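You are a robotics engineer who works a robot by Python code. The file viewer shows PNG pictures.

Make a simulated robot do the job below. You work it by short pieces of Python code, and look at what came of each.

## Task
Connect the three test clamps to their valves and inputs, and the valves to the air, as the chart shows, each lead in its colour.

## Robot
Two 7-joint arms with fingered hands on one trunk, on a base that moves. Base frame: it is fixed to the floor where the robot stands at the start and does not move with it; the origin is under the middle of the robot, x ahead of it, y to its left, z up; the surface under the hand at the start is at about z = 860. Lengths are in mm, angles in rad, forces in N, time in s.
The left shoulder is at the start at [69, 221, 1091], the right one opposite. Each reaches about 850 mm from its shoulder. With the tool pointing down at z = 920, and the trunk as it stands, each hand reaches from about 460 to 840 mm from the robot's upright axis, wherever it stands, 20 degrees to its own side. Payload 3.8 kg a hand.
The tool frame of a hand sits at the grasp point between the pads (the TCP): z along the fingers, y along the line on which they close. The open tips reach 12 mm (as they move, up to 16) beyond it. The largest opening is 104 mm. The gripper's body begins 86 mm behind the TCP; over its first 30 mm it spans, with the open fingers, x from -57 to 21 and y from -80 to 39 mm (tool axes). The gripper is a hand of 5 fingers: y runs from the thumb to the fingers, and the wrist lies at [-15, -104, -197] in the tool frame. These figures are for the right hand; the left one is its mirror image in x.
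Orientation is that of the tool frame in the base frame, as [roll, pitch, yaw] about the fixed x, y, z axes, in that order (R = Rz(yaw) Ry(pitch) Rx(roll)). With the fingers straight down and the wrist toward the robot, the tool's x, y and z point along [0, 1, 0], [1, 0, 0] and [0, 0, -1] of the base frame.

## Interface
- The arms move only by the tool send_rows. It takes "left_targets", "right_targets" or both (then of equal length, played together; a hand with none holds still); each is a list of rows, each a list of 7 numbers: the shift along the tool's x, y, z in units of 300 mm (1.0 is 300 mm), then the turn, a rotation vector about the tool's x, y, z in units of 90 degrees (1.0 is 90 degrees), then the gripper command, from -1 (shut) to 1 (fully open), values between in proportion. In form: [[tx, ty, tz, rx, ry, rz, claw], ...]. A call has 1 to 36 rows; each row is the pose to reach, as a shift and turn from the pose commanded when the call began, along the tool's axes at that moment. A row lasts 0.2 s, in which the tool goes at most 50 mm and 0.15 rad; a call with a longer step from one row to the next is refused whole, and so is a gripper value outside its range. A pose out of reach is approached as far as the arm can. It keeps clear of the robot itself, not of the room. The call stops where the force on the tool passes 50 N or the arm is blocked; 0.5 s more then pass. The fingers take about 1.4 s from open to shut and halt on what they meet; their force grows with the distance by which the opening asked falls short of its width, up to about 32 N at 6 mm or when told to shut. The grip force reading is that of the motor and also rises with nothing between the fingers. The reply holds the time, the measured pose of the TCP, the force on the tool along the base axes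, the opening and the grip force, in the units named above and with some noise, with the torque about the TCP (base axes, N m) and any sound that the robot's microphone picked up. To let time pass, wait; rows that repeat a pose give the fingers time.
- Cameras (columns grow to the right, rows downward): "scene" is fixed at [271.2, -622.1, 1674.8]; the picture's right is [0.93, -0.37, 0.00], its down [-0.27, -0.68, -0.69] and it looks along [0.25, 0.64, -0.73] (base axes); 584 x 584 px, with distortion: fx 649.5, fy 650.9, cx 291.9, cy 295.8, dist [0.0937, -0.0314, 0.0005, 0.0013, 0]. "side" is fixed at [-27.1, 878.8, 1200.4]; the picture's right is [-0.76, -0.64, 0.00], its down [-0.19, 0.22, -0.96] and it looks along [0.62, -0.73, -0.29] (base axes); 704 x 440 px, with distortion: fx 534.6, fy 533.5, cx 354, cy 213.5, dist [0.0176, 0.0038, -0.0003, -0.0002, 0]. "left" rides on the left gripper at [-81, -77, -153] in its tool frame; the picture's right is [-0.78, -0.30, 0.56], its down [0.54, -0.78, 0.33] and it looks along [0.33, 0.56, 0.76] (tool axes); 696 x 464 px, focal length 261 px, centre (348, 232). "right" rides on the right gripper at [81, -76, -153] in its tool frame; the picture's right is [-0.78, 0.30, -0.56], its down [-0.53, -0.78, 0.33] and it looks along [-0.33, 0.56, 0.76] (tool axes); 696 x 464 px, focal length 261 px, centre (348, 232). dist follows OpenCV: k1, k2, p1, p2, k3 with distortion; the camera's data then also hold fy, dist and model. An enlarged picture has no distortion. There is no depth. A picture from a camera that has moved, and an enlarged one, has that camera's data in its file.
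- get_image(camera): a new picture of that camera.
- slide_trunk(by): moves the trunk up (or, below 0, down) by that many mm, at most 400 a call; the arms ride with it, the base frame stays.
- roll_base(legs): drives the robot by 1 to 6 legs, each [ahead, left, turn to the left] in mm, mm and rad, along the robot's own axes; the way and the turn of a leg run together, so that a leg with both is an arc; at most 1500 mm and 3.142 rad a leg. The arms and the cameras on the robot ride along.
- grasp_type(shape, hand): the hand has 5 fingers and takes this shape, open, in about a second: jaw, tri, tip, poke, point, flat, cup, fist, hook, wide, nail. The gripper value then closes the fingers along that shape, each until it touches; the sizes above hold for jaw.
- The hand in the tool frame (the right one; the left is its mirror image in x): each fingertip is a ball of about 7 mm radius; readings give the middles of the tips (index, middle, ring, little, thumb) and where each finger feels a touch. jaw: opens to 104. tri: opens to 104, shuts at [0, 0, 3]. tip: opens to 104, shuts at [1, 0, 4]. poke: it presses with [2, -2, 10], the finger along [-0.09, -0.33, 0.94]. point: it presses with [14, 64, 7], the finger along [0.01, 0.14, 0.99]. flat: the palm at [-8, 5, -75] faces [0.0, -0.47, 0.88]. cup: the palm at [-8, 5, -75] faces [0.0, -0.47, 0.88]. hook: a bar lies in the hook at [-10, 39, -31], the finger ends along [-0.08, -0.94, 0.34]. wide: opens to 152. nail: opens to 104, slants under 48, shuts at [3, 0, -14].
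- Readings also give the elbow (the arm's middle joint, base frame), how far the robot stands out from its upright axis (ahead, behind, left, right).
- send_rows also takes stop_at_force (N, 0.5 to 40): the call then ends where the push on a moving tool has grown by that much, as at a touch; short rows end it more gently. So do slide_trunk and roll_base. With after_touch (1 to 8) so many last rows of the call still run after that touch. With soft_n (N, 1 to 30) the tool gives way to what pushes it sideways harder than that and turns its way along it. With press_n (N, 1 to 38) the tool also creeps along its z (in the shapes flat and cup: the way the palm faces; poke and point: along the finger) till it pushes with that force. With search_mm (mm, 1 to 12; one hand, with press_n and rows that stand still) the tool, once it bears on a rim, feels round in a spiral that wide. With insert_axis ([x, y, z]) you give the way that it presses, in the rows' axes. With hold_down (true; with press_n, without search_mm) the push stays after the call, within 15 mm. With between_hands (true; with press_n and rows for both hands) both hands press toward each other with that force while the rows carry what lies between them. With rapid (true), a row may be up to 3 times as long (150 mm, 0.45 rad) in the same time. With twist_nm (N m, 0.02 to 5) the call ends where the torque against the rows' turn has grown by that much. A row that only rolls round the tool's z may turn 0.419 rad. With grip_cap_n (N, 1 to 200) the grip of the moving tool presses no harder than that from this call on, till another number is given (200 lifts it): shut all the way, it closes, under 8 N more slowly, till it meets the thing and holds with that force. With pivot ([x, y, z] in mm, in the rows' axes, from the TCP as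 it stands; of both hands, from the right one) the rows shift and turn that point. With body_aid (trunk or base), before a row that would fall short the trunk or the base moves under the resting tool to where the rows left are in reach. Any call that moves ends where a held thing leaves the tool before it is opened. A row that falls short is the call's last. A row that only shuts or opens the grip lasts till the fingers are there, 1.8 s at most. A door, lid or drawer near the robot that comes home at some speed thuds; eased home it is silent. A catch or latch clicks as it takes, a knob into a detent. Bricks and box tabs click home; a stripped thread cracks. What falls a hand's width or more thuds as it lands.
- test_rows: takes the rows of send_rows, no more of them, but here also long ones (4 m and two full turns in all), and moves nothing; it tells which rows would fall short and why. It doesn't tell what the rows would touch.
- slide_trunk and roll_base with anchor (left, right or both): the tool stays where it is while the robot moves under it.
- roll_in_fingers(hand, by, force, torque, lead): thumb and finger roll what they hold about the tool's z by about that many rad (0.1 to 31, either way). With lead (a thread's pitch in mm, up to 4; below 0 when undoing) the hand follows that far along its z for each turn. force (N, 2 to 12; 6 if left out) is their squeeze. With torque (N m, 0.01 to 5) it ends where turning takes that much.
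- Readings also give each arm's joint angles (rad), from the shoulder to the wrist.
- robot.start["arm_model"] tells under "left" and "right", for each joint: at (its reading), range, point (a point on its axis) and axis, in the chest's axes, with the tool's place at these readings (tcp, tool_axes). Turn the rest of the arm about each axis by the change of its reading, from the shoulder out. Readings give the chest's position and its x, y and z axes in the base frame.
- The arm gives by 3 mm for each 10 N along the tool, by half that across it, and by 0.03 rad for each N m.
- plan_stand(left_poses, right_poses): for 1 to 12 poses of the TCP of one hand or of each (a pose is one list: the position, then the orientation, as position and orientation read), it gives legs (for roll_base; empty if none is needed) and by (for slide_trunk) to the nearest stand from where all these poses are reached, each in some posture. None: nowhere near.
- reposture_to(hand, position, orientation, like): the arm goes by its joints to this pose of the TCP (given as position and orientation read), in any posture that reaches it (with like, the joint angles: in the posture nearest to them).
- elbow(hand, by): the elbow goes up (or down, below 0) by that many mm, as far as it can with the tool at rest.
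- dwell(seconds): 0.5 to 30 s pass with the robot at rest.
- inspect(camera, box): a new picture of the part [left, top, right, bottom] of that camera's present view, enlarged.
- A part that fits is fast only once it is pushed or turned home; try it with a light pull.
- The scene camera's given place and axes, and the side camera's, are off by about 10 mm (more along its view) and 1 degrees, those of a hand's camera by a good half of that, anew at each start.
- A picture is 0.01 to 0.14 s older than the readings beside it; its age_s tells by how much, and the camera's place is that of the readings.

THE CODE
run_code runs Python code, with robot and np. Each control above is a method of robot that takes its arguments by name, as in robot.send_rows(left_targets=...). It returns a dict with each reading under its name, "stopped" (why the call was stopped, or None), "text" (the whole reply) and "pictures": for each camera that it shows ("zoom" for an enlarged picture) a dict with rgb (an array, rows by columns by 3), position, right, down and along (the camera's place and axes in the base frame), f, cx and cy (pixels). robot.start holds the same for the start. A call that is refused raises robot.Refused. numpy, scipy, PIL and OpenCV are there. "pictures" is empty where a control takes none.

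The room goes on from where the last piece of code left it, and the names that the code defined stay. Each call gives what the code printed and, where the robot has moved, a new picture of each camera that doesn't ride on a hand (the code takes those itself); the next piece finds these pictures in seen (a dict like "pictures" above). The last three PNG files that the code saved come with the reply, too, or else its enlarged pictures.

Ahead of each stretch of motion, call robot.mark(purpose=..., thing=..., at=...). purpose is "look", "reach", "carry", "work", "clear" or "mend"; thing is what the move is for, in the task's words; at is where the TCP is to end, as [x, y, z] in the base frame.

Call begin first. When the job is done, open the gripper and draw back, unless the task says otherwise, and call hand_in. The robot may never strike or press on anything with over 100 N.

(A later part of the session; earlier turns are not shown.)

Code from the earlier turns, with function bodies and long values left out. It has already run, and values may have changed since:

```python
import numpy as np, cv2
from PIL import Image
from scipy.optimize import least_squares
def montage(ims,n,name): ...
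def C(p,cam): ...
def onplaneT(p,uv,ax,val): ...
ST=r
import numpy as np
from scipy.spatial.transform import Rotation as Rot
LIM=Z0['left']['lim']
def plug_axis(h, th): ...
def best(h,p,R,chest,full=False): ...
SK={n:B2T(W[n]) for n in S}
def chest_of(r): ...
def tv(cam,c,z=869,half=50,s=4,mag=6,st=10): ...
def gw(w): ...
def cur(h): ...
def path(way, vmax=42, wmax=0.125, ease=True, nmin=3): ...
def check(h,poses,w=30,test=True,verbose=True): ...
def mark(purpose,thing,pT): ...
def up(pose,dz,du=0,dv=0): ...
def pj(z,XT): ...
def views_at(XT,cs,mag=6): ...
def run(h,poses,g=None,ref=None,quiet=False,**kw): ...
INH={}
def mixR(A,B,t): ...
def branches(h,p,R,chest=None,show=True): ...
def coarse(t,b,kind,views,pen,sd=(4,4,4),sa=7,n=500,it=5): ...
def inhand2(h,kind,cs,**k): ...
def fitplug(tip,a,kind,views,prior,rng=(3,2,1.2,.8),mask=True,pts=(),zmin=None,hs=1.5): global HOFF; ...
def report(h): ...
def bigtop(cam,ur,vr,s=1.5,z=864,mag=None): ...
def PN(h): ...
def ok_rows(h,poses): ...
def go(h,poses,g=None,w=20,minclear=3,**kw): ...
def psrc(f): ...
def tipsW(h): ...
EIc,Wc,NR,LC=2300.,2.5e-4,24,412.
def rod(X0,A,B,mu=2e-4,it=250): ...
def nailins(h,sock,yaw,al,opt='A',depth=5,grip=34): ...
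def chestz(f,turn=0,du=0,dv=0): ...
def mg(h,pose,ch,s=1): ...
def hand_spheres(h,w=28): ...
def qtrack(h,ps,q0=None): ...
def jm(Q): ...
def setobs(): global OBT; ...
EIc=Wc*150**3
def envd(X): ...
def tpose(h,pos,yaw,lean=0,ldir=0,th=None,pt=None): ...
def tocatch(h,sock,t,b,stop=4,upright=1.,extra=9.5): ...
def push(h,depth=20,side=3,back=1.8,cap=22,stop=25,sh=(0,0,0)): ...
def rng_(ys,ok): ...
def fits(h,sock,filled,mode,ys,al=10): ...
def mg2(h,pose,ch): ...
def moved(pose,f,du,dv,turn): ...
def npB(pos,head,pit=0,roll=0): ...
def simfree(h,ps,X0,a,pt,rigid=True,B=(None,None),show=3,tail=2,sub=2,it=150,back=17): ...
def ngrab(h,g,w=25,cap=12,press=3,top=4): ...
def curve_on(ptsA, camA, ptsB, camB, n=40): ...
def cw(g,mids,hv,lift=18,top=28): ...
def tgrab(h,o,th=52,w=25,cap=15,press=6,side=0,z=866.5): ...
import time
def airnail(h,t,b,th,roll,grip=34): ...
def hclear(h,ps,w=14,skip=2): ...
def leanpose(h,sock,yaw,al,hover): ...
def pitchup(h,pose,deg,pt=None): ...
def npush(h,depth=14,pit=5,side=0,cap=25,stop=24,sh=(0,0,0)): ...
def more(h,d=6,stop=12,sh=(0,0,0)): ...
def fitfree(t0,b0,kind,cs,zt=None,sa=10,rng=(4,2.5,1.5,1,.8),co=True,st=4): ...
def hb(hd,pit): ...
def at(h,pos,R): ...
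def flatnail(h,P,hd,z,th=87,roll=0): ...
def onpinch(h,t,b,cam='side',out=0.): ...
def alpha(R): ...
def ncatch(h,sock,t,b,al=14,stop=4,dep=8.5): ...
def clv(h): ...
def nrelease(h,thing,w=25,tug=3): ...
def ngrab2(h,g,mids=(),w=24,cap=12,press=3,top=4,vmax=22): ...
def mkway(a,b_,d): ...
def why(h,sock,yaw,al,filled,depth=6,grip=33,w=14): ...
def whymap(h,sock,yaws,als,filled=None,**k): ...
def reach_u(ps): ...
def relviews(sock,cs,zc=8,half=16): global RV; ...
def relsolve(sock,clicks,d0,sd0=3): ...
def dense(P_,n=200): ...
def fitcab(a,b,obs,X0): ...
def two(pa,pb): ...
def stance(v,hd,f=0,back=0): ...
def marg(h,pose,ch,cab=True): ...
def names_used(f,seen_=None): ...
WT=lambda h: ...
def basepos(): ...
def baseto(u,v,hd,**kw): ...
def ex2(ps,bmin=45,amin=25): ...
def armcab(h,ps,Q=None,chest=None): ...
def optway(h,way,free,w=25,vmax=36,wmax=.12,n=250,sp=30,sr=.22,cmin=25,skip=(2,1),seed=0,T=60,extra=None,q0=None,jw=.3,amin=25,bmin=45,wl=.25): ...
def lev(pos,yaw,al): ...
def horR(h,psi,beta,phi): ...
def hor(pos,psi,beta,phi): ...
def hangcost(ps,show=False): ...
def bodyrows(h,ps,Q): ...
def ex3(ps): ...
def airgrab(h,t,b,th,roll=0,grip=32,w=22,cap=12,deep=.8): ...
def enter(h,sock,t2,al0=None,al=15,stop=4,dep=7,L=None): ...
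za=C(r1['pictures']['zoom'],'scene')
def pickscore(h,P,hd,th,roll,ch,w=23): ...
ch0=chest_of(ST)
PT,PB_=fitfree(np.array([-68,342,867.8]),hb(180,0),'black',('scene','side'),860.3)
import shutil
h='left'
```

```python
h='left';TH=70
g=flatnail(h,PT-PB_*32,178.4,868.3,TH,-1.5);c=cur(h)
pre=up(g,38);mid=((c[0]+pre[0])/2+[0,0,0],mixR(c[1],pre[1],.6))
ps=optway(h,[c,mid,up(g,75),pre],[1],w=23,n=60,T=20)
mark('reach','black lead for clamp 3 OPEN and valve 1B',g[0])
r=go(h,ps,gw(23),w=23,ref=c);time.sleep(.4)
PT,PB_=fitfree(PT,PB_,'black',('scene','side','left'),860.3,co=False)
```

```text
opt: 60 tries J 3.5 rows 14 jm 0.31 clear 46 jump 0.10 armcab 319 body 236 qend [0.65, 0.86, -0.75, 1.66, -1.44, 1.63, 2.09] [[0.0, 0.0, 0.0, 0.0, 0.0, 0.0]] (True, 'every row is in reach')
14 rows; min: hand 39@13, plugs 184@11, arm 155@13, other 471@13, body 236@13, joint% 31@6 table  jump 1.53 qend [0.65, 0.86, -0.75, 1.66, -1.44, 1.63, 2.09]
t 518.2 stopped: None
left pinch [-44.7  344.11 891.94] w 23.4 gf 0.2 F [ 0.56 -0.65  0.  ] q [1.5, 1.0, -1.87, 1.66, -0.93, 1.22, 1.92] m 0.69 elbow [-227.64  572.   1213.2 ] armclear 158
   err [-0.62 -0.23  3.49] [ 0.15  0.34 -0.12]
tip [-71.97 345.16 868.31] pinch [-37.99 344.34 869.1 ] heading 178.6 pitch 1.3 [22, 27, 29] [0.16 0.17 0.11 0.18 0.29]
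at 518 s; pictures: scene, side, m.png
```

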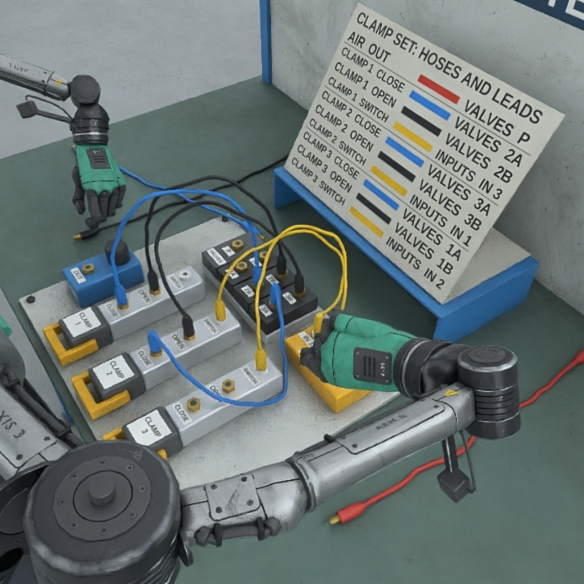

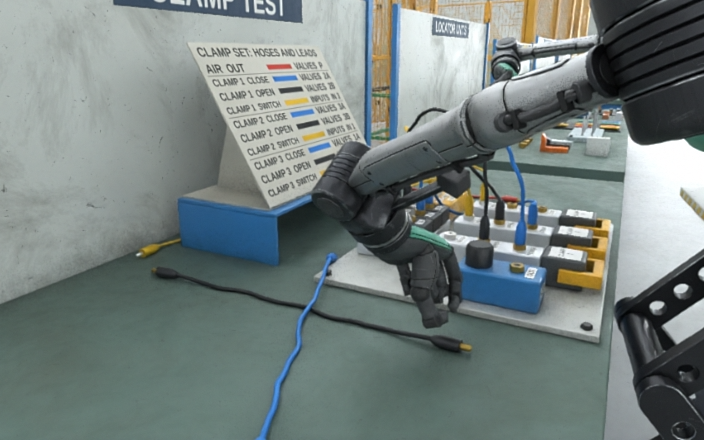

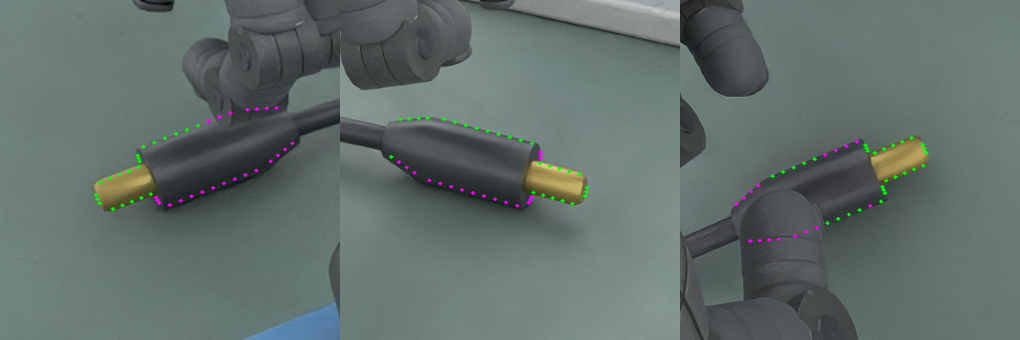

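```python
g=flatnail(h,PT-PB_*32,178.6,868.3,TH,-1.5)
r=ngrab2(h,g,w=23,cap=12)
p,R=cur(h);INH[h]=((PT-p)@R,PB_@R);report(h)
t,b,tl=inhand2(h,'black',('scene','side','left'));report(h);montage(tl,3,'m.png')
```

```text
4 rows; min: hand 5@3, plugs 184@0, arm 121@3, other 475@3, body 243@0, joint% 69@0 table  jump 0.05 qend [1.39, 0.97, -1.84, 1.59, -0.96, 1.18, 1.88]
t 519.5 stopped: None
left pinch [-44.91 344.78 852.12] w 23.4 gf 0.1 F [ 0.03 -0.32  1.3 ] q [1.44, 0.96, -1.92, 1.59, -0.92, 1.14, 1.85] m 0.65 elbow [-219.6   565.72 1198.1 ] armclear 118
   err [-0.79  0.32 -2.31] [ 0.04 -0.28  0.12]
t 522.7 stopped: None
  > left_mean force: [0.08, 0.09, 2.39]
  > left_touch: [[-2.6, 7.4, -13.2], -, -, -, [-3.0, -9.9, -15.0]]
  > right_mean force: [0.04, -0.05, -0.05]
left pinch [-43.5  344.64 849.42] w 10.4 gf 5.9 F [-1.09 -0.66  2.9 ] q [1.44, 0.96, -1.92, 1.58, -0.92, 1.14, 1.85] m 0.65 elbow [-221.87  566.99 1198.6 ] armclear 116
   err [-0.01  0.44 -5.01] [ 0.04 -0.28  0.12]
   tips [ -4.1   9.7 -13.7] [ -3.1 -13.4 -14.8] z [867.0, 868.3]
in hand: theta 68.9 skew -0.1 pinch from tip 31.1 lateral 1.4 outward -1.4
tip [-72.85 344.52 868.59] moved in hand [-0.88 -0.64  0.28] lean [-57.28   0.86] edges [20, 17, 29] sd [0.16 0.22 0.23 0.26 0.52]
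in hand: theta 69.3 skew 0.4 pinch from tip 32.0 lateral 1.8 outward -1.6
at 523 s; pictures: scene, side, m.png
```

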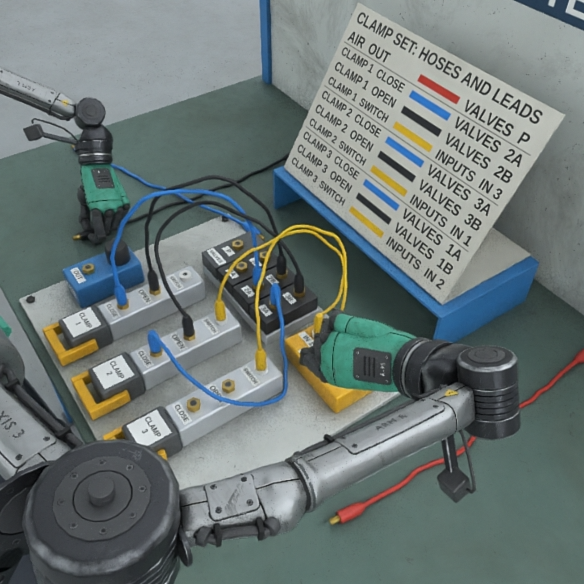

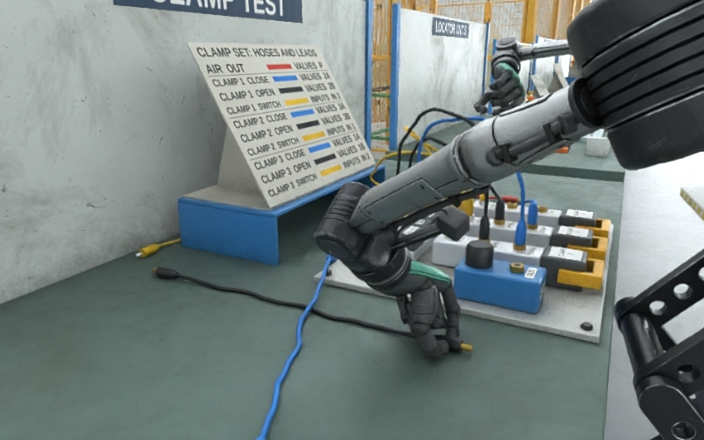

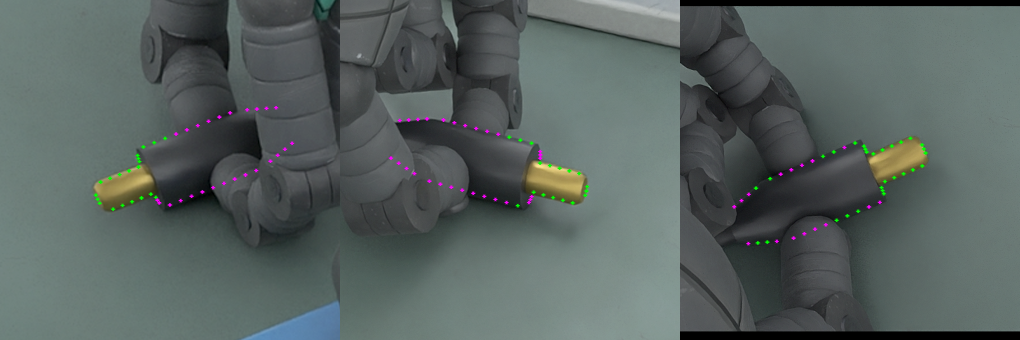

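```python
h='left';c=cur(h);print(alpha(c[1]));pc=c[0]+c[1]@PN(h);print(pc)
print(np.degrees(Rot.from_matrix(horR(h,-1.4,110,0)@c[1].T).as_rotvec()))
for pos in[(-150,470,1330),(-120,450,1330),(-100,500,1330)]:
    for psi,beta in[(-10,90),(-25,70),(-35,50),(-45,30),(-20,45)]:
        g=hor(pos,psi,beta,0);b=branches(h,*g,show=False)
        print(pos,psi,beta,{s:(round(v[0],2),v[1].round(1).tolist()) for s,v in b.items() if s==1},check(h,[g],12,test=False,verbose=False)[0].round())
```

```text
70.22498337528536
[-39.43 344.57 867.31]
[-1.54  0.32 -0.12]
(-150, 470, 1330) -10 90 {1: (np.float64(-0.01), [3.0, 1.4, -2.2, 1.7, -0.5, 2.0, 2.0])} [ 99. 495. 362. 491. 209.  -7.   0.]
(-150, 470, 1330) -25 70 {1: (np.float64(0.07), [0.4, 1.7, 0.4, 1.8, -0.5, 1.9, 1.6])} [ 99. 499. 361. 493. 206.   1.   0.]
(-150, 470, 1330) -35 50 {1: (np.float64(0.16), [1.3, 1.7, -0.6, 1.8, -0.4, 1.8, 1.3])} [ 99. 501. 358. 494. 209.  12.   0.]
(-150, 470, 1330) -45 30 {1: (np.float64(0.19), [-0.7, 1.4, 1.5, 1.8, -0.3, 1.8, 1.0])} [ 99. 505. 358. 494. 215.  20.   0.]
(-150, 470, 1330) -20 45 {1: (np.float64(0.28), [-0.7, 1.4, 1.6, 2.0, -0.6, 1.7, 1.5])} [ 99. 497. 359. 493. 204.  32.   0.]
(-120, 450, 1330) -10 90 {1: (np.float64(0.08), [2.9, 1.3, -2.2, 1.7, -0.5, 1.9, 2.0])} [ 99. 478. 365. 489. 201.   1.   0.]
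(-120, 450, 1330) -25 70 {1: (np.float64(0.12), [2.7, 1.4, -2.0, 1.8, -0.5, 1.9, 1.7])} [ 99. 481. 361. 492. 202.   8.   0.]
(-120, 450, 1330) -35 50 {1: (np.float64(0.26), [0.7, 1.7, -0.0, 1.8, -0.4, 1.7, 1.2])} [ 99. 484. 359. 494. 204.  20.   0.]
(-120, 450, 1330) -45 30 {1: (np.float64(0.3), [1.6, 1.7, -0.9, 1.8, -0.2, 1.7, 0.9])} [ 99. 486. 359. 494. 208.  29.   0.]
(-120, 450, 1330) -20 45 {1: (np.float64(0.42), [1.9, 1.7, -1.0, 2.0, -0.5, 1.6, 1.4])} [ 99. 480. 360. 494. 201.  41.   0.]
(-100, 500, 1330) -10 90 {1: (np.float64(0.0), [2.9, 1.2, -2.3, 1.5, -0.5, 2.0, 1.8])} [ 99. 511. 381. 487. 255.   0.   0.]
(-100, 500, 1330) -25 70 {1: (np.float64(0.04), [2.8, 1.4, -2.2, 1.6, -0.5, 2.0, 1.5])} [ 99. 513. 366. 491. 255.   0.   0.]
(-100, 500, 1330) -35 50 {1: (np.float64(0.15), [0.3, 1.7, 0.3, 1.6, -0.4, 1.9, 1.1])} [ 99. 516. 359. 493. 257.   9.   0.]
(-100, 500, 1330) -45 30 {1: (np.float64(0.2), [0.8, 1.7, -0.3, 1.6, -0.2, 1.8, 0.7])} [ 99. 519. 358. 494. 261.  16.   0.]
(-100, 500, 1330) -20 45 {1: (np.float64(0.35), [1.4, 1.7, -0.7, 1.8, -0.5, 1.7, 1.3])} [ 99. 512. 360. 494. 253.  31.   0.]
at 523 s; pictures: none, as the robot has not moved
```

```python
h='left';c=cur(h)
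INH_now=INH[h]
hov=(lambda R:(SK['1B']+[0,0,60]-R@PN(h)+[-6,8,31],R))(nailins(h,'1B',-55,14)[1])
way=[c,up(c,14),hor((-95,365,930),-3,62,0),hor((-165,425,1090),-8,50,0),hor((-160,480,1320),-14,36,0),hor((-100,420,1290),-25,28,0),hor((-10,290,1160),-42,20,0),hor((100,140,1070),-53,15,0),hov]
ps=path(way,vmax=34,wmax=.1);Q=qtrack(h,ps);print(len(ps),np.minimum(Q-LIM[:,0],LIM[:,1]-Q).min(1).round(2),hclear(h,ps).round(),armcab(h,ps,Q).round())
X0=np.linspace([-23,344,866],[400,337,866],NR+1);print(LC,NR)
out=simfree(h,ps,X0,INH[h][1],PN(h),show=3)
```

```text
42 [ 0.66  0.69  0.72  0.62  0.53  0.44  0.36  0.27  0.22  0.15  0.09  0.04  0.   -0.01  0.    0.03  0.07  0.13  0.19  0.26  0.34  0.42  0.45  0.41  0.38  0.35
  0.32  0.3   0.3   0.31  0.34  0.38  0.43  0.5   0.58  0.67  0.78  0.9   1.01  0.89  0.81  0.78] [  9.  22.  30.  36.  40.  43.  46.  50.  56.  70.  96. 124. 153. 182. 213. 246. 278. 310. 343. 376. 406. 428. 430. 402. 374. 344. 313. 283. 253. 223. 195.
 167. 140. 113.  88.  69.  46.  28.  18.  17.  17.  14.] [318. 318. 319. 319. 322. 326. 332. 340. 350. 365. 388. 411. 435. 460. 483. 504. 525. 546. 567. 584. 598. 607. 607. 593. 573. 549. 519. 489. 459. 430. 402.
 374. 346. 320. 294. 269. 247. 228. 206. 188. 177. 174.]
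412.0 24
0 [-39. 345. 877.] piv 3 skew 0 q1 [ 80. 343. 870.] mid [183. 341. 863.] q3 [286. 339. 863.] end [389. 337. 862.] dir -1/2
3 [-50. 347. 904.] piv 8 skew 0 q1 [ 69. 344. 906.] mid [169. 342. 882.] q3 [271. 340. 866.] end [373. 337. 862.] dir -1/2
6 [-71. 355. 914.] piv 11 skew 0 q1 [ 43. 351. 933.] mid [141. 347. 904.] q3 [241. 342. 877.] end [342. 338. 861.] dir -2/7
9 [-100.  368.  937.] piv 14 skew 0 q1 [  6. 362. 972.] mid [102. 355. 936.] q3 [196. 348. 895.] end [293. 341. 861.] dir -4/17
12 [-147.  401. 1021.] piv 18 skew 0 q1 [ -44.  389. 1050.] mid [ 41. 377. 994.] q3 [118. 365. 926.] end [197. 353. 862.] dir -9/38
15 [-165.  432. 1113.] piv 23 skew 1 q1 [ -68.  414. 1128.] mid [  -7.  400. 1047.] q3 [ 39. 389. 956.] end [ 85. 377. 864.] dir -14/62
18 [-165.  455. 1211.] piv 24 skew -0 q1 [ -73.  440. 1222.] mid [ -35.  433. 1128.] q3 [ -24.  431. 1025.] end [-20. 430. 923.] dir -12/88
21 [-162.  477. 1308.] piv 24 skew -0 q1 [ -73.  459. 1326.] mid [ -34.  450. 1233.] q3 [ -23.  448. 1130.] end [ -18.  447. 1027.] dir -14/88
24 [-110.  431. 1297.] piv 24 skew -4 q1 [ -27.  409. 1325.] mid [  15.  399. 1233.] q3 [  27.  397. 1131.] end [  31.  396. 1028.] dir -6/88
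27 [ -60.  366. 1240.] piv 23 skew -7 q1 [  20.  345. 1274.] mid [  64.  335. 1183.] q3 [  77.  332. 1081.] end [ 82. 331. 978.] dir -9/88
30 [ -20.  304. 1171.] piv 16 skew -18 q1 [  60.  313. 1209.] mid [ 107.  319. 1119.] q3 [ 120.  320. 1017.] end [125. 320. 915.] dir 2/88
33 [  32.  232. 1123.] piv -21 skew -12 q1 [  11.  311. 1158.] mid [  -0.  357. 1069.] q3 [ -3. 371. 967.] end [ -4. 377. 864.] dir 97/87
36 [  87.  158. 1081.] piv -21 skew -6 q1 [  52.  234. 1127.] mid [  26.  297. 1052.] q3 [ 10. 338. 958.] end [ -3. 374. 863.] dir 110/68
39 [ 141.   87. 1033.] piv -21 skew -3 q1 [ 101.  162. 1084.] mid [  65.  235. 1022.] q3 [ 36. 293. 943.] end [  7. 351. 863.] dir 116/51
42 [ 157.   66. 1017.] piv -19 skew -2 q1 [ 117.  139. 1075.] mid [  78.  214. 1019.] q3 [ 47. 274. 941.] end [ 16. 333. 862.] dir 117/50
at 523 s; pictures: none, as the robot has not moved
```

```python
for d in(110,120,130,140):
    for L in (330,):
        P=SK['1B'][:2]+L*hb(d,0)[:2]
        for hd in(d-15,d,d+15):
            o=[pickscore('right',P,hd,th,ro,ch0) for th in(70,82) for ro in(-1.5,)]
            print(d,P.round(),hd,[None if x is None else (float(round(x[1],2)),round(x[2]),round(x[4])) for x in o])
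print()
for v,hd_,f in[(97,8,None),(150,8,0),(200,0,0),(200,15,0),(150,20,0)]:
    if f is None:
        for ff in(0,.5,1):print(ff,stance(v,hd_,ff)[0][0].round(),stance(v,hd_,ff)[1])
        continue
```

```text
110 [ 50. 368.] 95 [(0.12, 30, 9), (0.1, 29, 9)]
110 [ 50. 368.] 110 [(0.06, 39, 9), (0.13, 30, 9)]
110 [ 50. 368.] 125 [(0.08, 24, 9), (0.14, 30, 9)]
120 [ -2. 344.] 105 [(0.17, 32, 9), (0.15, 42, 9)]
120 [ -2. 344.] 120 [(0.14, 25, 9), (0.16, 41, 9)]
120 [ -2. 344.] 135 [(0.04, 19, 9), (0.15, 37, 9)]
130 [-49. 311.] 115 [(0.14, 38, 6), (0.16, 53, 9)]
130 [-49. 311.] 130 [(0.06, 23, -1), (0.24, 34, 9)]
130 [-49. 311.] 145 [(0.07, 0, -1), (0.15, 26, 9)]
140 [-90. 270.] 125 [(0.13, 32, -9), (0.27, 44, -1)]
140 [-90. 270.] 140 [(0.05, 9, -10), (0.19, 33, -1)]
140 [-90. 270.] 155 [(0.04, -15, -9), (0.12, 18, -1)]

0 [-385.   92. 1258.] -368.15726571661673
0.5 [-362.   96. 1179.] -368.15726571661673
1 [-339.  101. 1099.] -368.15726571661673
at 523 s; pictures: none, as the robot has not moved
```

```python
h='left';c=cur(h)
way=[c,up(c,14),hor((-85,368,930),-3,64,0),hor((-135,440,1080),-10,56,0),hor((-165,505,1235),-16,44,0)]
ps=optway(h,way,[2,3],w=12,vmax=28,wmax=.1,n=120,sp=20,sr=.15,T=25,skip=(3,0))
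mark('carry','black lead for valve 1B',SK['1B']+[0,0,35])
r=go(h,ps,-1,w=12,ref=c,minclear=-3)
```

```text
opt: 120 tries J 6.5 rows 21 jm 0.32 clear 39 jump 0.18 armcab 318 body 199 qend [1.86, 2.11, -1.29, 2.08, -0.53, 1.58, 1.1] [[0.2, 0.3, -0.0, -0.8, 1.8, 0.2], [1.1, 1.0, -0.1, -1.8, 0.2, 1.0]] (True, 'every row is in reach')
21 rows; min: hand 7@0, plugs 190@1, arm 124@0, other 475@0, body 199@7, joint% 32@10 table  jump 0.18 qend [1.86, 2.11, -1.29, 2.08, -0.53, 1.58, 1.1]
t 527.3 stopped: None
  > left_touch: [[-3.5, 6.1, -11.8], -, -, -, [-2.2, -9.2, -14.9]]
left pinch [-151.59  501.43 1223.36] w 9.5 gf 5.8 F [-0.24  0.27 -0.4 ] q [1.85, 2.12, -1.29, 2.08, -0.53, 1.58, 1.1] m 0.42 elbow [-533.63  562.94 1221.  ] armclear 367
   err [-0.5   0.94 -0.58] [-0.3   0.19  0.2 ]
at 527 s; pictures: scene, side
```

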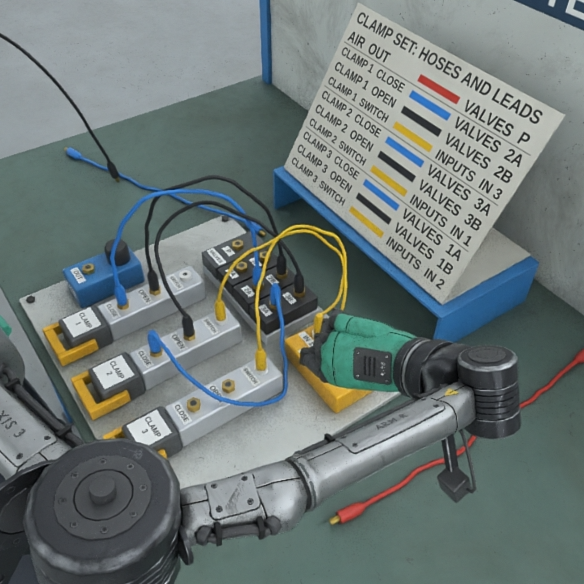

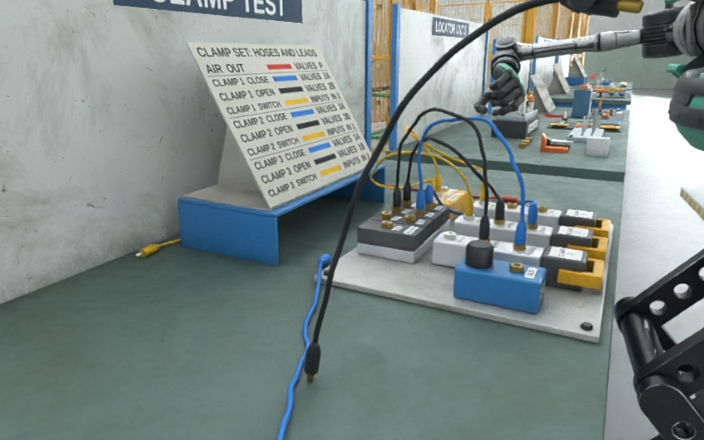

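```python
h='left';p,R=cur(h);print(alpha(R));pc=p+R@PN(h)
V=views_at(pc,('left','side'),4)
ims=[z['rgb'] for z in V];full=robot.get_image(camera='left')['pictures']['left']['rgb']
Image.fromarray(np.hstack([cv2.resize(i,(700,460)) for i in ims])).save('a.png');Image.fromarray(full).save('b.png')
print(ST['left_fingertips'],ST['left_width'])
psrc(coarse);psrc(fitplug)
```

```text
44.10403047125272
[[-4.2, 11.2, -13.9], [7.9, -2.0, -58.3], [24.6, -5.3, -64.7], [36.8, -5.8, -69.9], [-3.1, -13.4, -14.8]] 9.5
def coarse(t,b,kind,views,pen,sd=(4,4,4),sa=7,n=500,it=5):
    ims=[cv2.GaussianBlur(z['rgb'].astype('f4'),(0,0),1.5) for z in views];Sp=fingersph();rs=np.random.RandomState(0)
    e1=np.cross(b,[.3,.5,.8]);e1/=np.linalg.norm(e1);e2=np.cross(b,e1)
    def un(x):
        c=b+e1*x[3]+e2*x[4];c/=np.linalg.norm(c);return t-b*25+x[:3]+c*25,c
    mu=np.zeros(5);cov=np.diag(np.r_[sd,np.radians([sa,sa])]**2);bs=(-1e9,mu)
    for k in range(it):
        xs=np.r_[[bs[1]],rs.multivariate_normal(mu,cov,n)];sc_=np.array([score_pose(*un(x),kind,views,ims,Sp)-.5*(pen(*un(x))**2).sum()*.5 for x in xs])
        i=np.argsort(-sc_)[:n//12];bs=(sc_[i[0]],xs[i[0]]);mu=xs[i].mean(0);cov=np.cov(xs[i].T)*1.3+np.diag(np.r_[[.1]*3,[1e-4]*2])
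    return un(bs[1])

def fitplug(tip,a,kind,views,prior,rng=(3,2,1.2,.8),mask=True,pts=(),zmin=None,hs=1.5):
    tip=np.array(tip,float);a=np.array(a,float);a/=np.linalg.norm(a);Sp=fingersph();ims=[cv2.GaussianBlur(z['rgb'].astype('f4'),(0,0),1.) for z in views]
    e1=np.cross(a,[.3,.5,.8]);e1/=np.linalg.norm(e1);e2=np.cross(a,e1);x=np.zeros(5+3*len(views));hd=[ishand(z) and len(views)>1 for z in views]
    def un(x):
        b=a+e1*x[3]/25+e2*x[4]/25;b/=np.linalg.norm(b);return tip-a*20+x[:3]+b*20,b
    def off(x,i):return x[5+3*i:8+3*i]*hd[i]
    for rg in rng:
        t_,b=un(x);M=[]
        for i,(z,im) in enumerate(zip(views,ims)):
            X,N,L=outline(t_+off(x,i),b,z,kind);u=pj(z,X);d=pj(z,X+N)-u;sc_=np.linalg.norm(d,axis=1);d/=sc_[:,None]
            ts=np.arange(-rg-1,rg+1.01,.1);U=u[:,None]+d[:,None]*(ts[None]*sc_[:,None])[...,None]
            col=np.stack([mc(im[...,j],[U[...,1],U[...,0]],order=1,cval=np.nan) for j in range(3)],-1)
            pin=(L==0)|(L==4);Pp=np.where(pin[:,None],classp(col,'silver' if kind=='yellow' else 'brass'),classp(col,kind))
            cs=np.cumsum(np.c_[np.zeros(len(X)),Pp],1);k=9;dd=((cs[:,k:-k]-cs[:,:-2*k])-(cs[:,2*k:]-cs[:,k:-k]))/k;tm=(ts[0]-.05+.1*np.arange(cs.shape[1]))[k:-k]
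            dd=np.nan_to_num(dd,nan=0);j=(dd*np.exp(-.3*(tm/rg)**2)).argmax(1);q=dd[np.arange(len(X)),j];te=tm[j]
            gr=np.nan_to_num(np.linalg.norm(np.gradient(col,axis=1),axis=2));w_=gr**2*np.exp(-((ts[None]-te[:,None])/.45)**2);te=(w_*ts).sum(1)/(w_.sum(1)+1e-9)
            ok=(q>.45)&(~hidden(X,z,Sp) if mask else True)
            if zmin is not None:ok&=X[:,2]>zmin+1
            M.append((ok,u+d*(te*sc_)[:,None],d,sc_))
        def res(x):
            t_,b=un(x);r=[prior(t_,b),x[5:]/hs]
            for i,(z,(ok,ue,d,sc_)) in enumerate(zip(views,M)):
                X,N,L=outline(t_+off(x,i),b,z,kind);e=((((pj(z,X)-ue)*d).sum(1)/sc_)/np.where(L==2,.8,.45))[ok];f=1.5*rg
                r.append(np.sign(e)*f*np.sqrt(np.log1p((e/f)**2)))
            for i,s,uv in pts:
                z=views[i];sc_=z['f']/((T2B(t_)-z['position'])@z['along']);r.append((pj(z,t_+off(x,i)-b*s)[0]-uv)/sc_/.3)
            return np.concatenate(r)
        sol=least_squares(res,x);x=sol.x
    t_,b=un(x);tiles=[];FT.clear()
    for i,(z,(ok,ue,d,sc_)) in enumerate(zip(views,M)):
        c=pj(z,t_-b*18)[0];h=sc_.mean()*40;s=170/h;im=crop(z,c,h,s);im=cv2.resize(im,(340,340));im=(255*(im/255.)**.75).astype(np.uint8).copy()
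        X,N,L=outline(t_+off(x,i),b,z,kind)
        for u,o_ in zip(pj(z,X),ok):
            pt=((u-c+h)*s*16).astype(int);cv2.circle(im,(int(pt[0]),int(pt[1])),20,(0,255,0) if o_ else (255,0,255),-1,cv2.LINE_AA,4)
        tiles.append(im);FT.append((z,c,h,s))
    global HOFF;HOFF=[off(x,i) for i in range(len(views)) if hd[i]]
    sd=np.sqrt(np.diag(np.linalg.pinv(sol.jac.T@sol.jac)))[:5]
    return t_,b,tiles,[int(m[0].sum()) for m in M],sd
at 529 s; pictures: a.png, b.png
```

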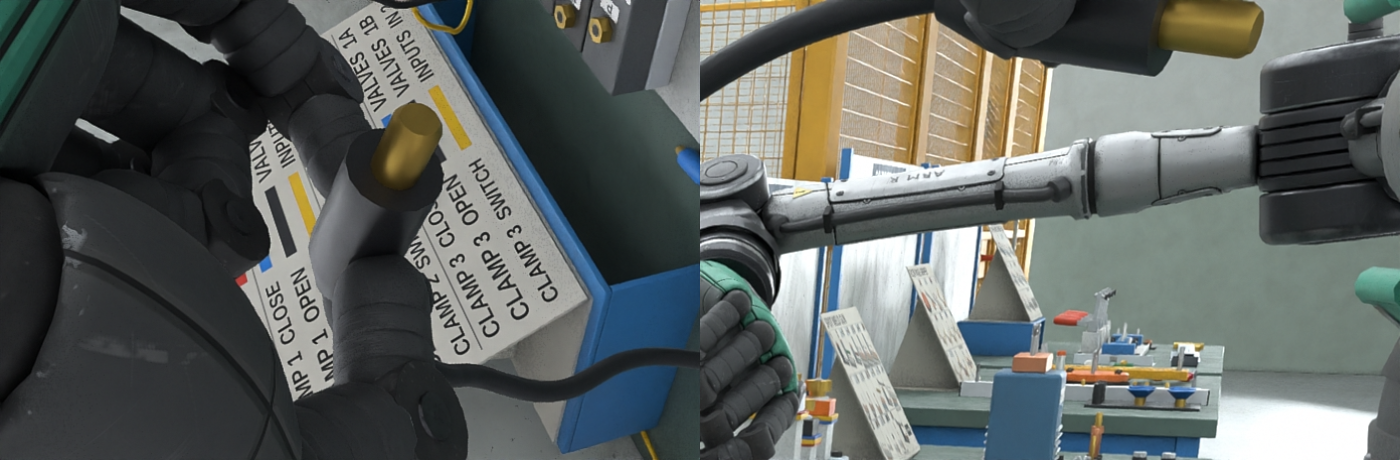

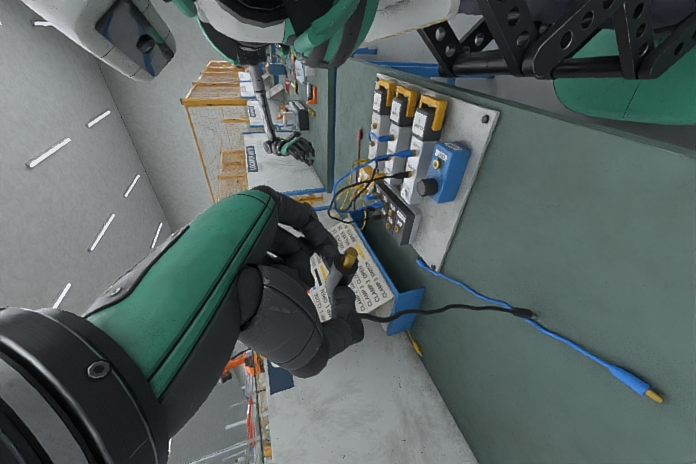

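```python
h='left';p,R=cur(h);a=plug_axis(h,np.radians(126));t0=p+R@(PN(h)+a*32)
V=views_at(p+R@(PN(h)+a*15),('left','side'),5);f=np.array(ST[h+'_fingertips']);mw=p+R@(f[0]+f[4])/2;aw=R@a
def prior(t,b):
    d=mw-t;al=-(d@b);return np.r_[(d+b*al)/3,(al-32)/4,np.cross(b,aw)/np.radians(12)]
t,b=coarse(t0,aw,'black',V,prior,(3,3,3),10,400,5);t,b,tl,n,sd=fitplug(t,b,'black',V,prior);INH[h]=((t-p)@R,b@R);report(h);print(t,b,n)
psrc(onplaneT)
sc_=robot.get_image(camera='scene')['pictures']['scene'];sd_=robot.get_image(camera='side')['pictures']['side']
def tri(obs,x0=(0,400,900)):
    s=least_squares(lambda x:np.concatenate([pj(z,x)[0]-uv for z,uv in obs]),x0);return s.x,s.fun.round(1)
print('free tip',tri([(C(sc_,'scene'),(119,181)),(C(sd_,'side'),(310,382))]),'rear',tri([(C(sc_,'scene'),(108,162)),(C(sd_,'side'),(315,342))]))
montage(tl,2,'m.png')
Image.fromarray(np.hstack([bigtop('scene',(-200,400),(100,700),1.2,866,1.8)])).save('b.png')
```

```text
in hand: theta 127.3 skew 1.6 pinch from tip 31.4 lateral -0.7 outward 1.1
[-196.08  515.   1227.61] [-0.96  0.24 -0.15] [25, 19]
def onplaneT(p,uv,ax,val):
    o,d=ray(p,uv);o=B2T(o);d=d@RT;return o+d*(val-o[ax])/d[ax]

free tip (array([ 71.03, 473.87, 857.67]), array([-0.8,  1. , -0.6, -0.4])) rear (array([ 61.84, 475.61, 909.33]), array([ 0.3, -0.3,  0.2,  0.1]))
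at 529 s; pictures: m.png, b.png
```

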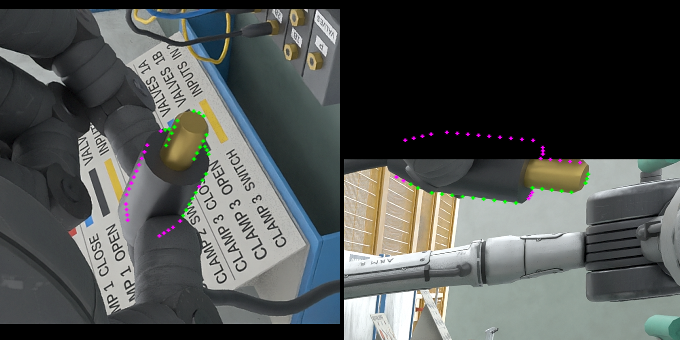

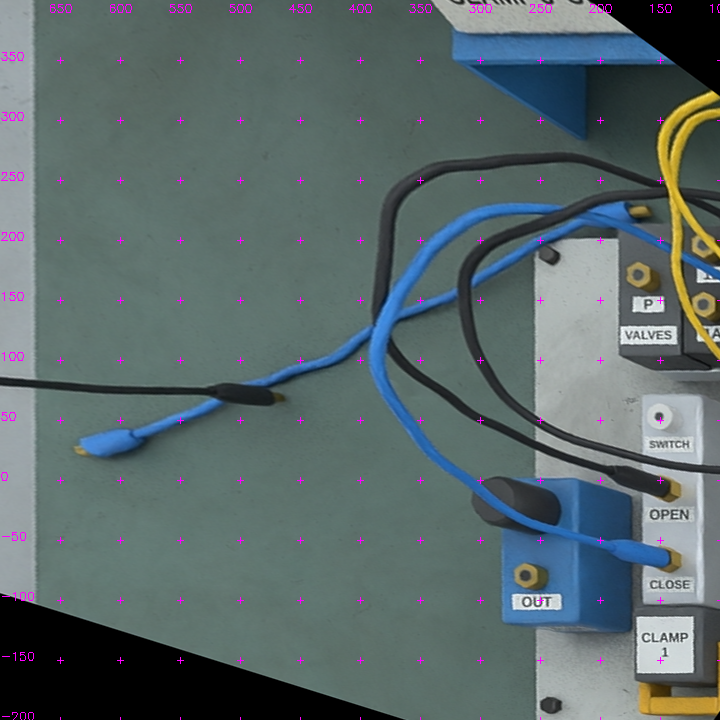

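```python
h='left';c=cur(h);print(Wc,EIc)
for pos in[(-170,440,1330),(-160,470,1330),(-150,450,1320)]:
    for psi,beta in[(-10,70),(10,70),(30,70),(10,85),(30,85),(45,80)]:
        g=hor(pos,psi,beta,0);b=branches(h,*g,show=False)
        print(pos,psi,beta,{s:(float(round(v[0],2)),v[1].round(1).tolist()) for s,v in b.items() if s==1},check(h,[g],12,test=False,verbose=False)[0].round()[4])
for psi in(20,35,50):
    for beta in(65,112):
        g=hor((40,350,868),psi,beta,0);b=branches(h,*g,show=False);print(psi,beta,{s:(float(round(v[0],2)),v[1].round(1).tolist()) for s,v in b.items() if s==1},hclear(h,[g]).round(1))
```

```text
0.00025 843.75
(-170, 440, 1330) -10 70 {1: (0.23, [1.1, 1.7, -0.3, 2.0, -0.5, 1.8, 1.9])} 171.0
(-170, 440, 1330) 10 70 {1: (0.31, [1.6, 1.7, -0.7, 2.1, -0.7, 1.7, 2.2])} 175.0
(-170, 440, 1330) 30 70 {1: (0.31, [2.1, 1.7, -1.0, 2.2, -0.9, 1.7, 2.6])} 178.0
(-170, 440, 1330) 10 85 {1: (0.2, [0.9, 1.7, 0.0, 2.0, -0.6, 1.8, 2.3])} 179.0
(-170, 440, 1330) 30 85 {1: (0.29, [1.3, 1.7, -0.4, 2.0, -0.7, 1.7, 2.6])} 187.0
(-170, 440, 1330) 45 80 {1: (0.11, [1.8, 1.7, -0.7, 2.2, -0.9, 1.7, 2.9])} 188.0
(-160, 470, 1330) -10 70 {1: (0.18, [1.1, 1.7, -0.2, 1.9, -0.5, 1.8, 1.8])} 201.0
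(-160, 470, 1330) 10 70 {1: (0.27, [1.6, 1.7, -0.7, 2.0, -0.7, 1.7, 2.1])} 205.0
(-160, 470, 1330) 30 70 {1: (0.28, [2.1, 1.7, -1.0, 2.1, -0.9, 1.7, 2.5])} 209.0
(-160, 470, 1330) 10 85 {1: (0.15, [0.8, 1.7, 0.1, 1.9, -0.6, 1.9, 2.2])} 209.0
(-160, 470, 1330) 30 85 {1: (0.25, [1.3, 1.7, -0.4, 2.0, -0.7, 1.8, 2.5])} 219.0
(-160, 470, 1330) 45 80 {1: (0.21, [1.8, 1.7, -0.8, 2.1, -0.9, 1.7, 2.8])} 219.0
(-150, 450, 1320) -10 70 {1: (0.25, [1.0, 1.7, -0.2, 1.9, -0.5, 1.8, 1.8])} 187.0
(-150, 450, 1320) 10 70 {1: (0.34, [1.6, 1.7, -0.6, 2.0, -0.7, 1.7, 2.2])} 192.0
(-150, 450, 1320) 30 70 {1: (0.34, [2.1, 1.7, -1.0, 2.2, -0.9, 1.7, 2.5])} 191.0
(-150, 450, 1320) 10 85 {1: (0.23, [0.7, 1.7, 0.1, 1.9, -0.6, 1.8, 2.3])} 195.0
(-150, 450, 1320) 30 85 {1: (0.32, [1.2, 1.7, -0.3, 2.0, -0.7, 1.7, 2.6])} 202.0
(-150, 450, 1320) 45 80 {1: (0.16, [1.7, 1.7, -0.7, 2.1, -0.9, 1.7, 2.8])} 203.0
20 65 {1: (0.54, [-0.0, 0.3, 0.0, 2.0, -2.3, 1.3, 1.8])} [0.2]
20 112 {1: (0.88, [1.2, 0.9, -1.6, 1.3, -0.9, 1.1, 2.0])} [0.4]
35 65 {1: (0.46, [0.1, 0.9, -0.4, 2.1, -2.4, 0.9, 2.5])} [0.2]
35 112 {1: (0.77, [1.3, 1.0, -1.7, 1.5, -0.9, 0.9, 2.2])} [0.4]
50 65 {1: (0.14, [0.0, 0.7, -0.4, 2.1, -2.7, 1.0, 2.9])} [0.2]
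50 112 {1: (0.56, [1.5, 1.1, -2.0, 1.6, -0.8, 0.6, 2.4])} [0.4]
at 529 s; pictures: none, as the robot has not moved
```

```python
h='left';c=cur(h);p,R=c
pr=p+R@(INH[h][0]-INH[h][1]*49)
X0=dense([pr,(-70,490,1215),(0,482,1110),(45,478,980),(62,476,909)],NR+1)
def lay(top,end,psi):
    return [c,hor(top,psi-8,72,0),hor((top[0]+45,top[1]-10,1230),psi,72,0),hor((end[0]-35,end[1]+35,1030),psi+4,72,0),hor((end[0],end[1],900),psi+5,72,0)]
for top,end,psi in[((-165,455,1330),(40,345),25)]:
    way=lay(top,end,psi);ps=path(way,vmax=34,wmax=.1);Q=qtrack(h,ps);print(len(ps),np.minimum(Q-LIM[:,0],LIM[:,1]-Q).min(1).round(2))
    out=simfree(h,ps,X0,INH[h][1],PN(h),show=2)
    a70=plug_axis(h,np.radians(72));g1=hor((*end,868),psi+5,110,0)
    ps2=path([g1,up(g1,25),hor((70,290,960),10,65,0),hor((120,170,1010),-30,30,0),hov],vmax=30,wmax=.11)
    out2=simfree(h,[g1]*2+ps2,out[-1],a70,PN(h),show=2)
```

```text
25 [0.43 0.42 0.42 0.41 0.39 0.37 0.36 0.34 0.36 0.36 0.29 0.24 0.2  0.18 0.18 0.18 0.19 0.22 0.25 0.28 0.32 0.37 0.4  0.41 0.41]
0 [-166.  504. 1243.] piv 18 skew -0 q1 [ -75.  483. 1187.] mid [ -51.  478. 1087.] q3 [-44. 477. 984.] end [-40. 476. 881.] dir -9/88
2 [-167.  489. 1291.] piv 18 skew -1 q1 [ -79.  480. 1226.] mid [ -58.  478. 1126.] q3 [ -52.  478. 1023.] end [-50. 477. 920.] dir -7/89
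4 [-167.  474. 1318.] piv 17 skew -1 q1 [ -83.  479. 1246.] mid [ -63.  479. 1145.] q3 [ -58.  479. 1042.] end [-55. 479. 939.] dir -0/89
6 [-166.  463. 1328.] piv 15 skew -0 q1 [ -87.  478. 1249.] mid [ -69.  481. 1148.] q3 [ -63.  482. 1045.] end [-61. 482. 942.] dir 2/89
8 [-162.  453. 1323.] piv 14 skew 0 q1 [ -90.  479. 1238.] mid [ -75.  484. 1136.] q3 [ -70.  486. 1034.] end [-68. 486. 931.] dir 12/89
10 [-136.  448. 1263.] piv 14 skew 0 q1 [ -67.  480. 1178.] mid [ -53.  487. 1076.] q3 [-49. 488. 973.] end [-48. 489. 870.] dir 29/89
12 [-106.  441. 1205.] piv 4 skew 0 q1 [ -16.  487. 1143.] mid [  27.  510. 1054.] q3 [ 22. 513. 952.] end [-21. 499. 860.] dir -162/59
14 [ -70.  425. 1153.] piv 2 skew 1 q1 [  26.  472. 1100.] mid [  79.  500. 1018.] q3 [ 58. 510. 921.] end [-22. 501. 859.] dir -172/29
16 [ -34.  406. 1102.] piv 1 skew 3 q1 [  64.  450. 1052.] mid [115. 480. 970.] q3 [ 72. 502. 885.] end [-27. 503. 860.] dir -178/6
18 [  -3.  386. 1049.] piv 0 skew 3 q1 [  96.  434. 1001.] mid [137. 483. 926.] q3 [ 69. 518. 867.] end [-33. 509. 862.] dir -170/1
20 [ 19. 368. 989.] piv 1 skew 3 q1 [113. 425. 942.] mid [135. 503. 887.] q3 [ 52. 549. 863.] end [-48. 529. 862.] dir -162/2
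22 [ 35. 352. 928.] piv 1 skew 0 q1 [123. 421. 888.] mid [129. 516. 865.] q3 [ 43. 565. 863.] end [-58. 549. 862.] dir -165/2
24 [ 40. 345. 900.] piv -1 skew -1 q1 [126. 421. 869.] mid [126. 519. 863.] q3 [ 40. 569. 863.] end [-62. 561. 862.] dir -170/2
25 [ 40. 345. 900.] piv -1 skew -1 q1 [125. 421. 869.] mid [125. 519. 863.] q3 [ 39. 571. 863.] end [-63. 566. 862.] dir -172/2
0 [ 40. 345. 868.] piv 11 skew -4 q1 [107. 401. 802.] mid [106. 439. 707.] q3 [ 84. 471. 612.] end [ 54. 500. 518.] dir 137/66
2 [ 40. 345. 876.] piv 20 skew -0 q1 [106. 384. 801.] mid [119. 391. 699.] q3 [123. 394. 596.] end [125. 395. 493.] dir 35/89
4 [ 40. 342. 911.] piv 19 skew -1 q1 [118. 383. 848.] mid [131. 389. 746.] q3 [134. 391. 643.] end [135. 392. 540.] dir 38/89
6 [ 46. 331. 931.] piv 29 skew -1 q1 [119. 362. 868.] mid [127. 366. 765.] q3 [128. 367. 662.] end [129. 367. 559.] dir 69/90
8 [ 56. 315. 944.] piv 35 skew -2 q1 [129. 338. 886.] mid [134. 341. 783.] q3 [135. 341. 680.] end [135. 342. 577.] dir 115/90
10 [ 67. 296. 956.] piv 30 skew -1 q1 [152. 317. 918.] mid [165. 322. 816.] q3 [168. 324. 713.] end [169. 325. 610.] dir 43/89
12 [ 77. 277. 970.] piv 44 skew -3 q1 [147. 286. 921.] mid [152. 288. 819.] q3 [153. 289. 716.] end [154. 290. 613.] dir 56/89
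14 [ 88. 252. 984.] piv 37 skew -5 q1 [167. 254. 954.] mid [179. 257. 851.] q3 [180. 258. 748.] end [181. 259. 645.] dir 51/89
16 [ 99. 223. 997.] piv 48 skew -8 q1 [165. 216. 957.] mid [169. 217. 854.] q3 [170. 218. 751.] end [170. 219. 648.] dir 70/90
18 [ 112.  190. 1006.] piv 27 skew -6 q1 [ 198.  170. 1015.] mid [228. 167. 918.] q3 [234. 168. 815.] end [236. 168. 712.] dir 26/89
20 [ 126.  154. 1012.] piv 30 skew -9 q1 [ 203.  129. 1018.] mid [226. 125. 918.] q3 [230. 126. 816.] end [231. 127. 713.] dir 49/89
22 [ 141.  112. 1016.] piv 26 skew -22 q1 [ 216.  106. 1020.] mid [235. 106. 919.] q3 [236. 107. 816.] end [236. 108. 713.] dir 96/90
24 [ 155.   71. 1017.] piv -17 skew -31 q1 [ 187.  139. 1020.] mid [200. 156. 919.] q3 [204. 158. 816.] end [205. 158. 713.] dir 21/89
26 [ 157.   66. 1017.] piv -19 skew -30 q1 [ 186.  135. 1019.] mid [199. 152. 919.] q3 [204. 155. 816.] end [205. 156. 713.] dir 35/89
at 529 s; pictures: none, as the robot has not moved
```

```python
h='left';c=cur(h)
way=[c,hor((-205,460,1320),15,74,0),hor((-165,450,1230),24,76,0),hor((-25,385,1030),26,76,0),hor((15,350,915),27,74,0),hor((20,345,893),27,72,0)]
ps=optway(h,way,[1,2,3],w=12,vmax=32,wmax=.1,n=100,sp=6,sr=.1,T=20,skip=(0,3))
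out=simfree(h,ps,X0,INH[h][1],PN(h),show=4)
mark('mend','black lead for valve 1B',ps[-1][0])
r=go(h,ps,-1,w=12,ref=c,minclear=3)
```

```text
opt: 85 tries J 8.8 rows 27 jm 0.30 clear 82 jump 0.22 armcab 289 body 173 qend [0.45, 1.17, -0.79, 2.07, -1.99, 0.74, 2.52] [[-1.5, -0.5, 0.4, 0.2, -0.3, 0.9], [1.1, 1.1, 0.3, -0.8, 1.1, -0.5], [1.8, -0.7, -0.5, -1.8, 1.2, -0.2]] (True, 'every row is in reach')
0 [-170.  504. 1242.] piv 18 skew -0 q1 [ -79.  483. 1185.] mid [ -55.  478. 1085.] q3 [-48. 477. 983.] end [-44. 476. 880.] dir -9/88
4 [-210.  474. 1309.] piv 17 skew -1 q1 [-125.  479. 1238.] mid [-104.  480. 1137.] q3 [ -98.  480. 1034.] end [-95. 480. 931.] dir -0/89
8 [-214.  457. 1322.] piv 14 skew 0 q1 [-143.  485. 1238.] mid [-126.  490. 1136.] q3 [-121.  491. 1033.] end [-119.  491.  930.] dir 3/89
12 [-155.  456. 1226.] piv 4 skew -0 q1 [ -73.  489. 1147.] mid [ -39.  504. 1051.] q3 [-50. 504. 950.] end [-98. 491. 860.] dir -165/57
16 [ -82.  427. 1132.] piv 1 skew 2 q1 [   8.  458. 1059.] mid [ 45. 478. 968.] q3 [ -5. 492. 884.] end [-104.  493.  860.] dir -179/6
20 [ -18.  383. 1036.] piv 0 skew 1 q1 [ 67. 426. 964.] mid [ 72. 490. 890.] q3 [-18. 522. 863.] end [-118.  502.  862.] dir -165/2
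24 [ 14. 351. 920.] piv 0 skew -3 q1 [ 91. 428. 878.] mid [ 65. 521. 863.] q3 [-31. 548. 863.] end [-129.  518.  862.] dir -158/2
27 [ 20. 345. 893.] piv -2 skew -5 q1 [ 95. 429. 865.] mid [ 64. 522. 863.] q3 [-32. 551. 863.] end [-132.  529.  862.] dir -163/2
27 rows; min: hand 26@26, plugs 194@26, arm 166@26, other 485@26, body 173@26, joint% 30@15 table  jump 0.22 qend [0.45, 1.17, -0.79, 2.07, -1.99, 0.74, 2.52]
t 534.8 stopped: None
  > left_touch: [[-2.8, 6.2, -14.5], -, -, -, [-3.2, -10.5, -15.0]]
left pinch [ 26.59 348.06 875.89] w 10.1 gf 6.1 F [-0.6  -0.37 -0.1 ] q [0.97, 1.27, -1.39, 2.07, -1.96, 0.57, 2.63] m 0.37 elbow [-317.39  601.13 1174.3 ] armclear 167
   err [-0.53 -0.   -0.48] [ 0.13 -0.18 -0.38]
at 535 s; pictures: scene, side
```

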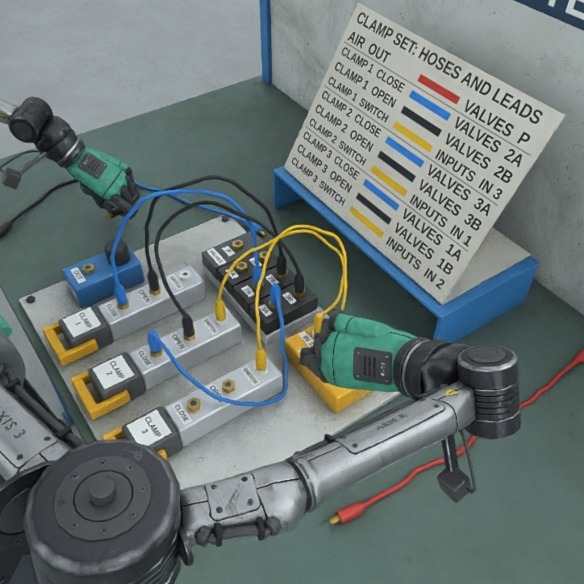

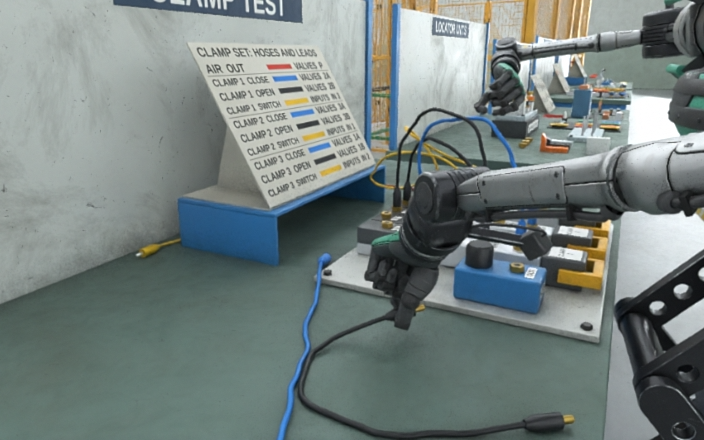

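```python
h='left';c=cur(h);t,b,tl=inhand2(h,'black',('side','left'));report(h)
pc=c[0]+c[1]@PN(h);print(pc)
ps=path([c,hor((18,344,874),27,76,0),hor((16,343,869),27,84,0)],vmax=9,wmax=.08)+[hor((16-k*.6,343-k*.3,868.3),27,84+k*32/6,0) for k in range(1,7)]
ps=[(p,R@Rot.from_rotvec([0,0,0]).as_matrix()) for p,R in ps]
print(hclear(h,ps).round(1));Q=qtrack(h,ps);print(np.minimum(Q-LIM[:,0],LIM[:,1]-Q).min(1).round(2),ok_rows(h,ps))
r=run(h,ps,-1,ref=c,stop_at_force=9)
print([x.round(1) for x in tipsW(h)])
p,R=cur(h);a=plug_axis(h,np.radians(72));INH[h]=(PN(h)+a*31.5,a)
def refit(h,kind,cs,sa=10):
    p,R=cur(h);t0,a0=INH[h];V=views_at(p+R@(t0-a0*15),cs,5);tw=p+R@t0;aw=R@a0;f=np.array(ST[h+'_fingertips']);mw=p+R@(f[0]+f[4])/2
    def prior(t,b):
        d=mw-t;al=-(d@b);return np.r_[(d+b*al)/3,(al-32)/4,np.cross(b,aw)/np.radians(sa)]
    t,b=coarse(tw,aw,kind,V,prior,(3,3,3),sa,300,5);t,b,tl,n,sd=fitplug(t,b,kind,V,prior);INH[h]=((t-p)@R,b@R);report(h);print(t,'heading %.1f pitch %.1f'%(np.degrees(np.arctan2(b[1],b[0])),np.degrees(np.arcsin(-b[2]))),n);montage(tl,len(tl),'m.png');return t,b
t,b=refit(h,'black',('scene','side','left'))
```

```text
tip [ -8.16 331.65 901.48] moved in hand [0.71 0.35 0.22] lean [-48.33 -27.42] edges [10, 27] sd [0.53 1.38 0.75 0.49 0.59]
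in hand: theta 122.3 skew 2.8 pinch from tip 31.0 lateral -0.6 outward -1.2
[ 19.41 345.01 892.49]
[22.4 15.3  7.   2.9  1.4  1.3  0.6  0.6  0.7  0.7  0.7  0.8]
[0.38 0.41 0.44 0.51 0.56 0.57 0.63 0.68 0.71 0.74 0.76 0.77] (True, 'every row is in reach')
t 538.1 stopped: None
  > left_touch: [[-4.8, 4.9, -12.6], -, -, -, [-1.9, -9.9, -15.3]]
left pinch [  8.39 338.75 852.59] w 5.6 gf 5.3 F [-0.48 -1.12 -0.1 ] q [0.99, 0.96, -1.31, 1.46, -1.08, 1.14, 2.26] m 0.74 elbow [-247.02  563.46 1134.8 ] armclear 105
   err [1.11 0.72 1.61] [0.18 0.17 0.3 ]
[array([ 15.7, 333.3, 870.4]), array([  8.4, 353.1, 870.9])]
in hand: theta 73.3 skew 1.7 pinch from tip 31.6 lateral 1.1 outward -1.2
[-14.46 327.15 876.9 ] heading -150.9 pitch -9.4 [17, 20, 27]
at 539 s; pictures: scene, side, m.png
```

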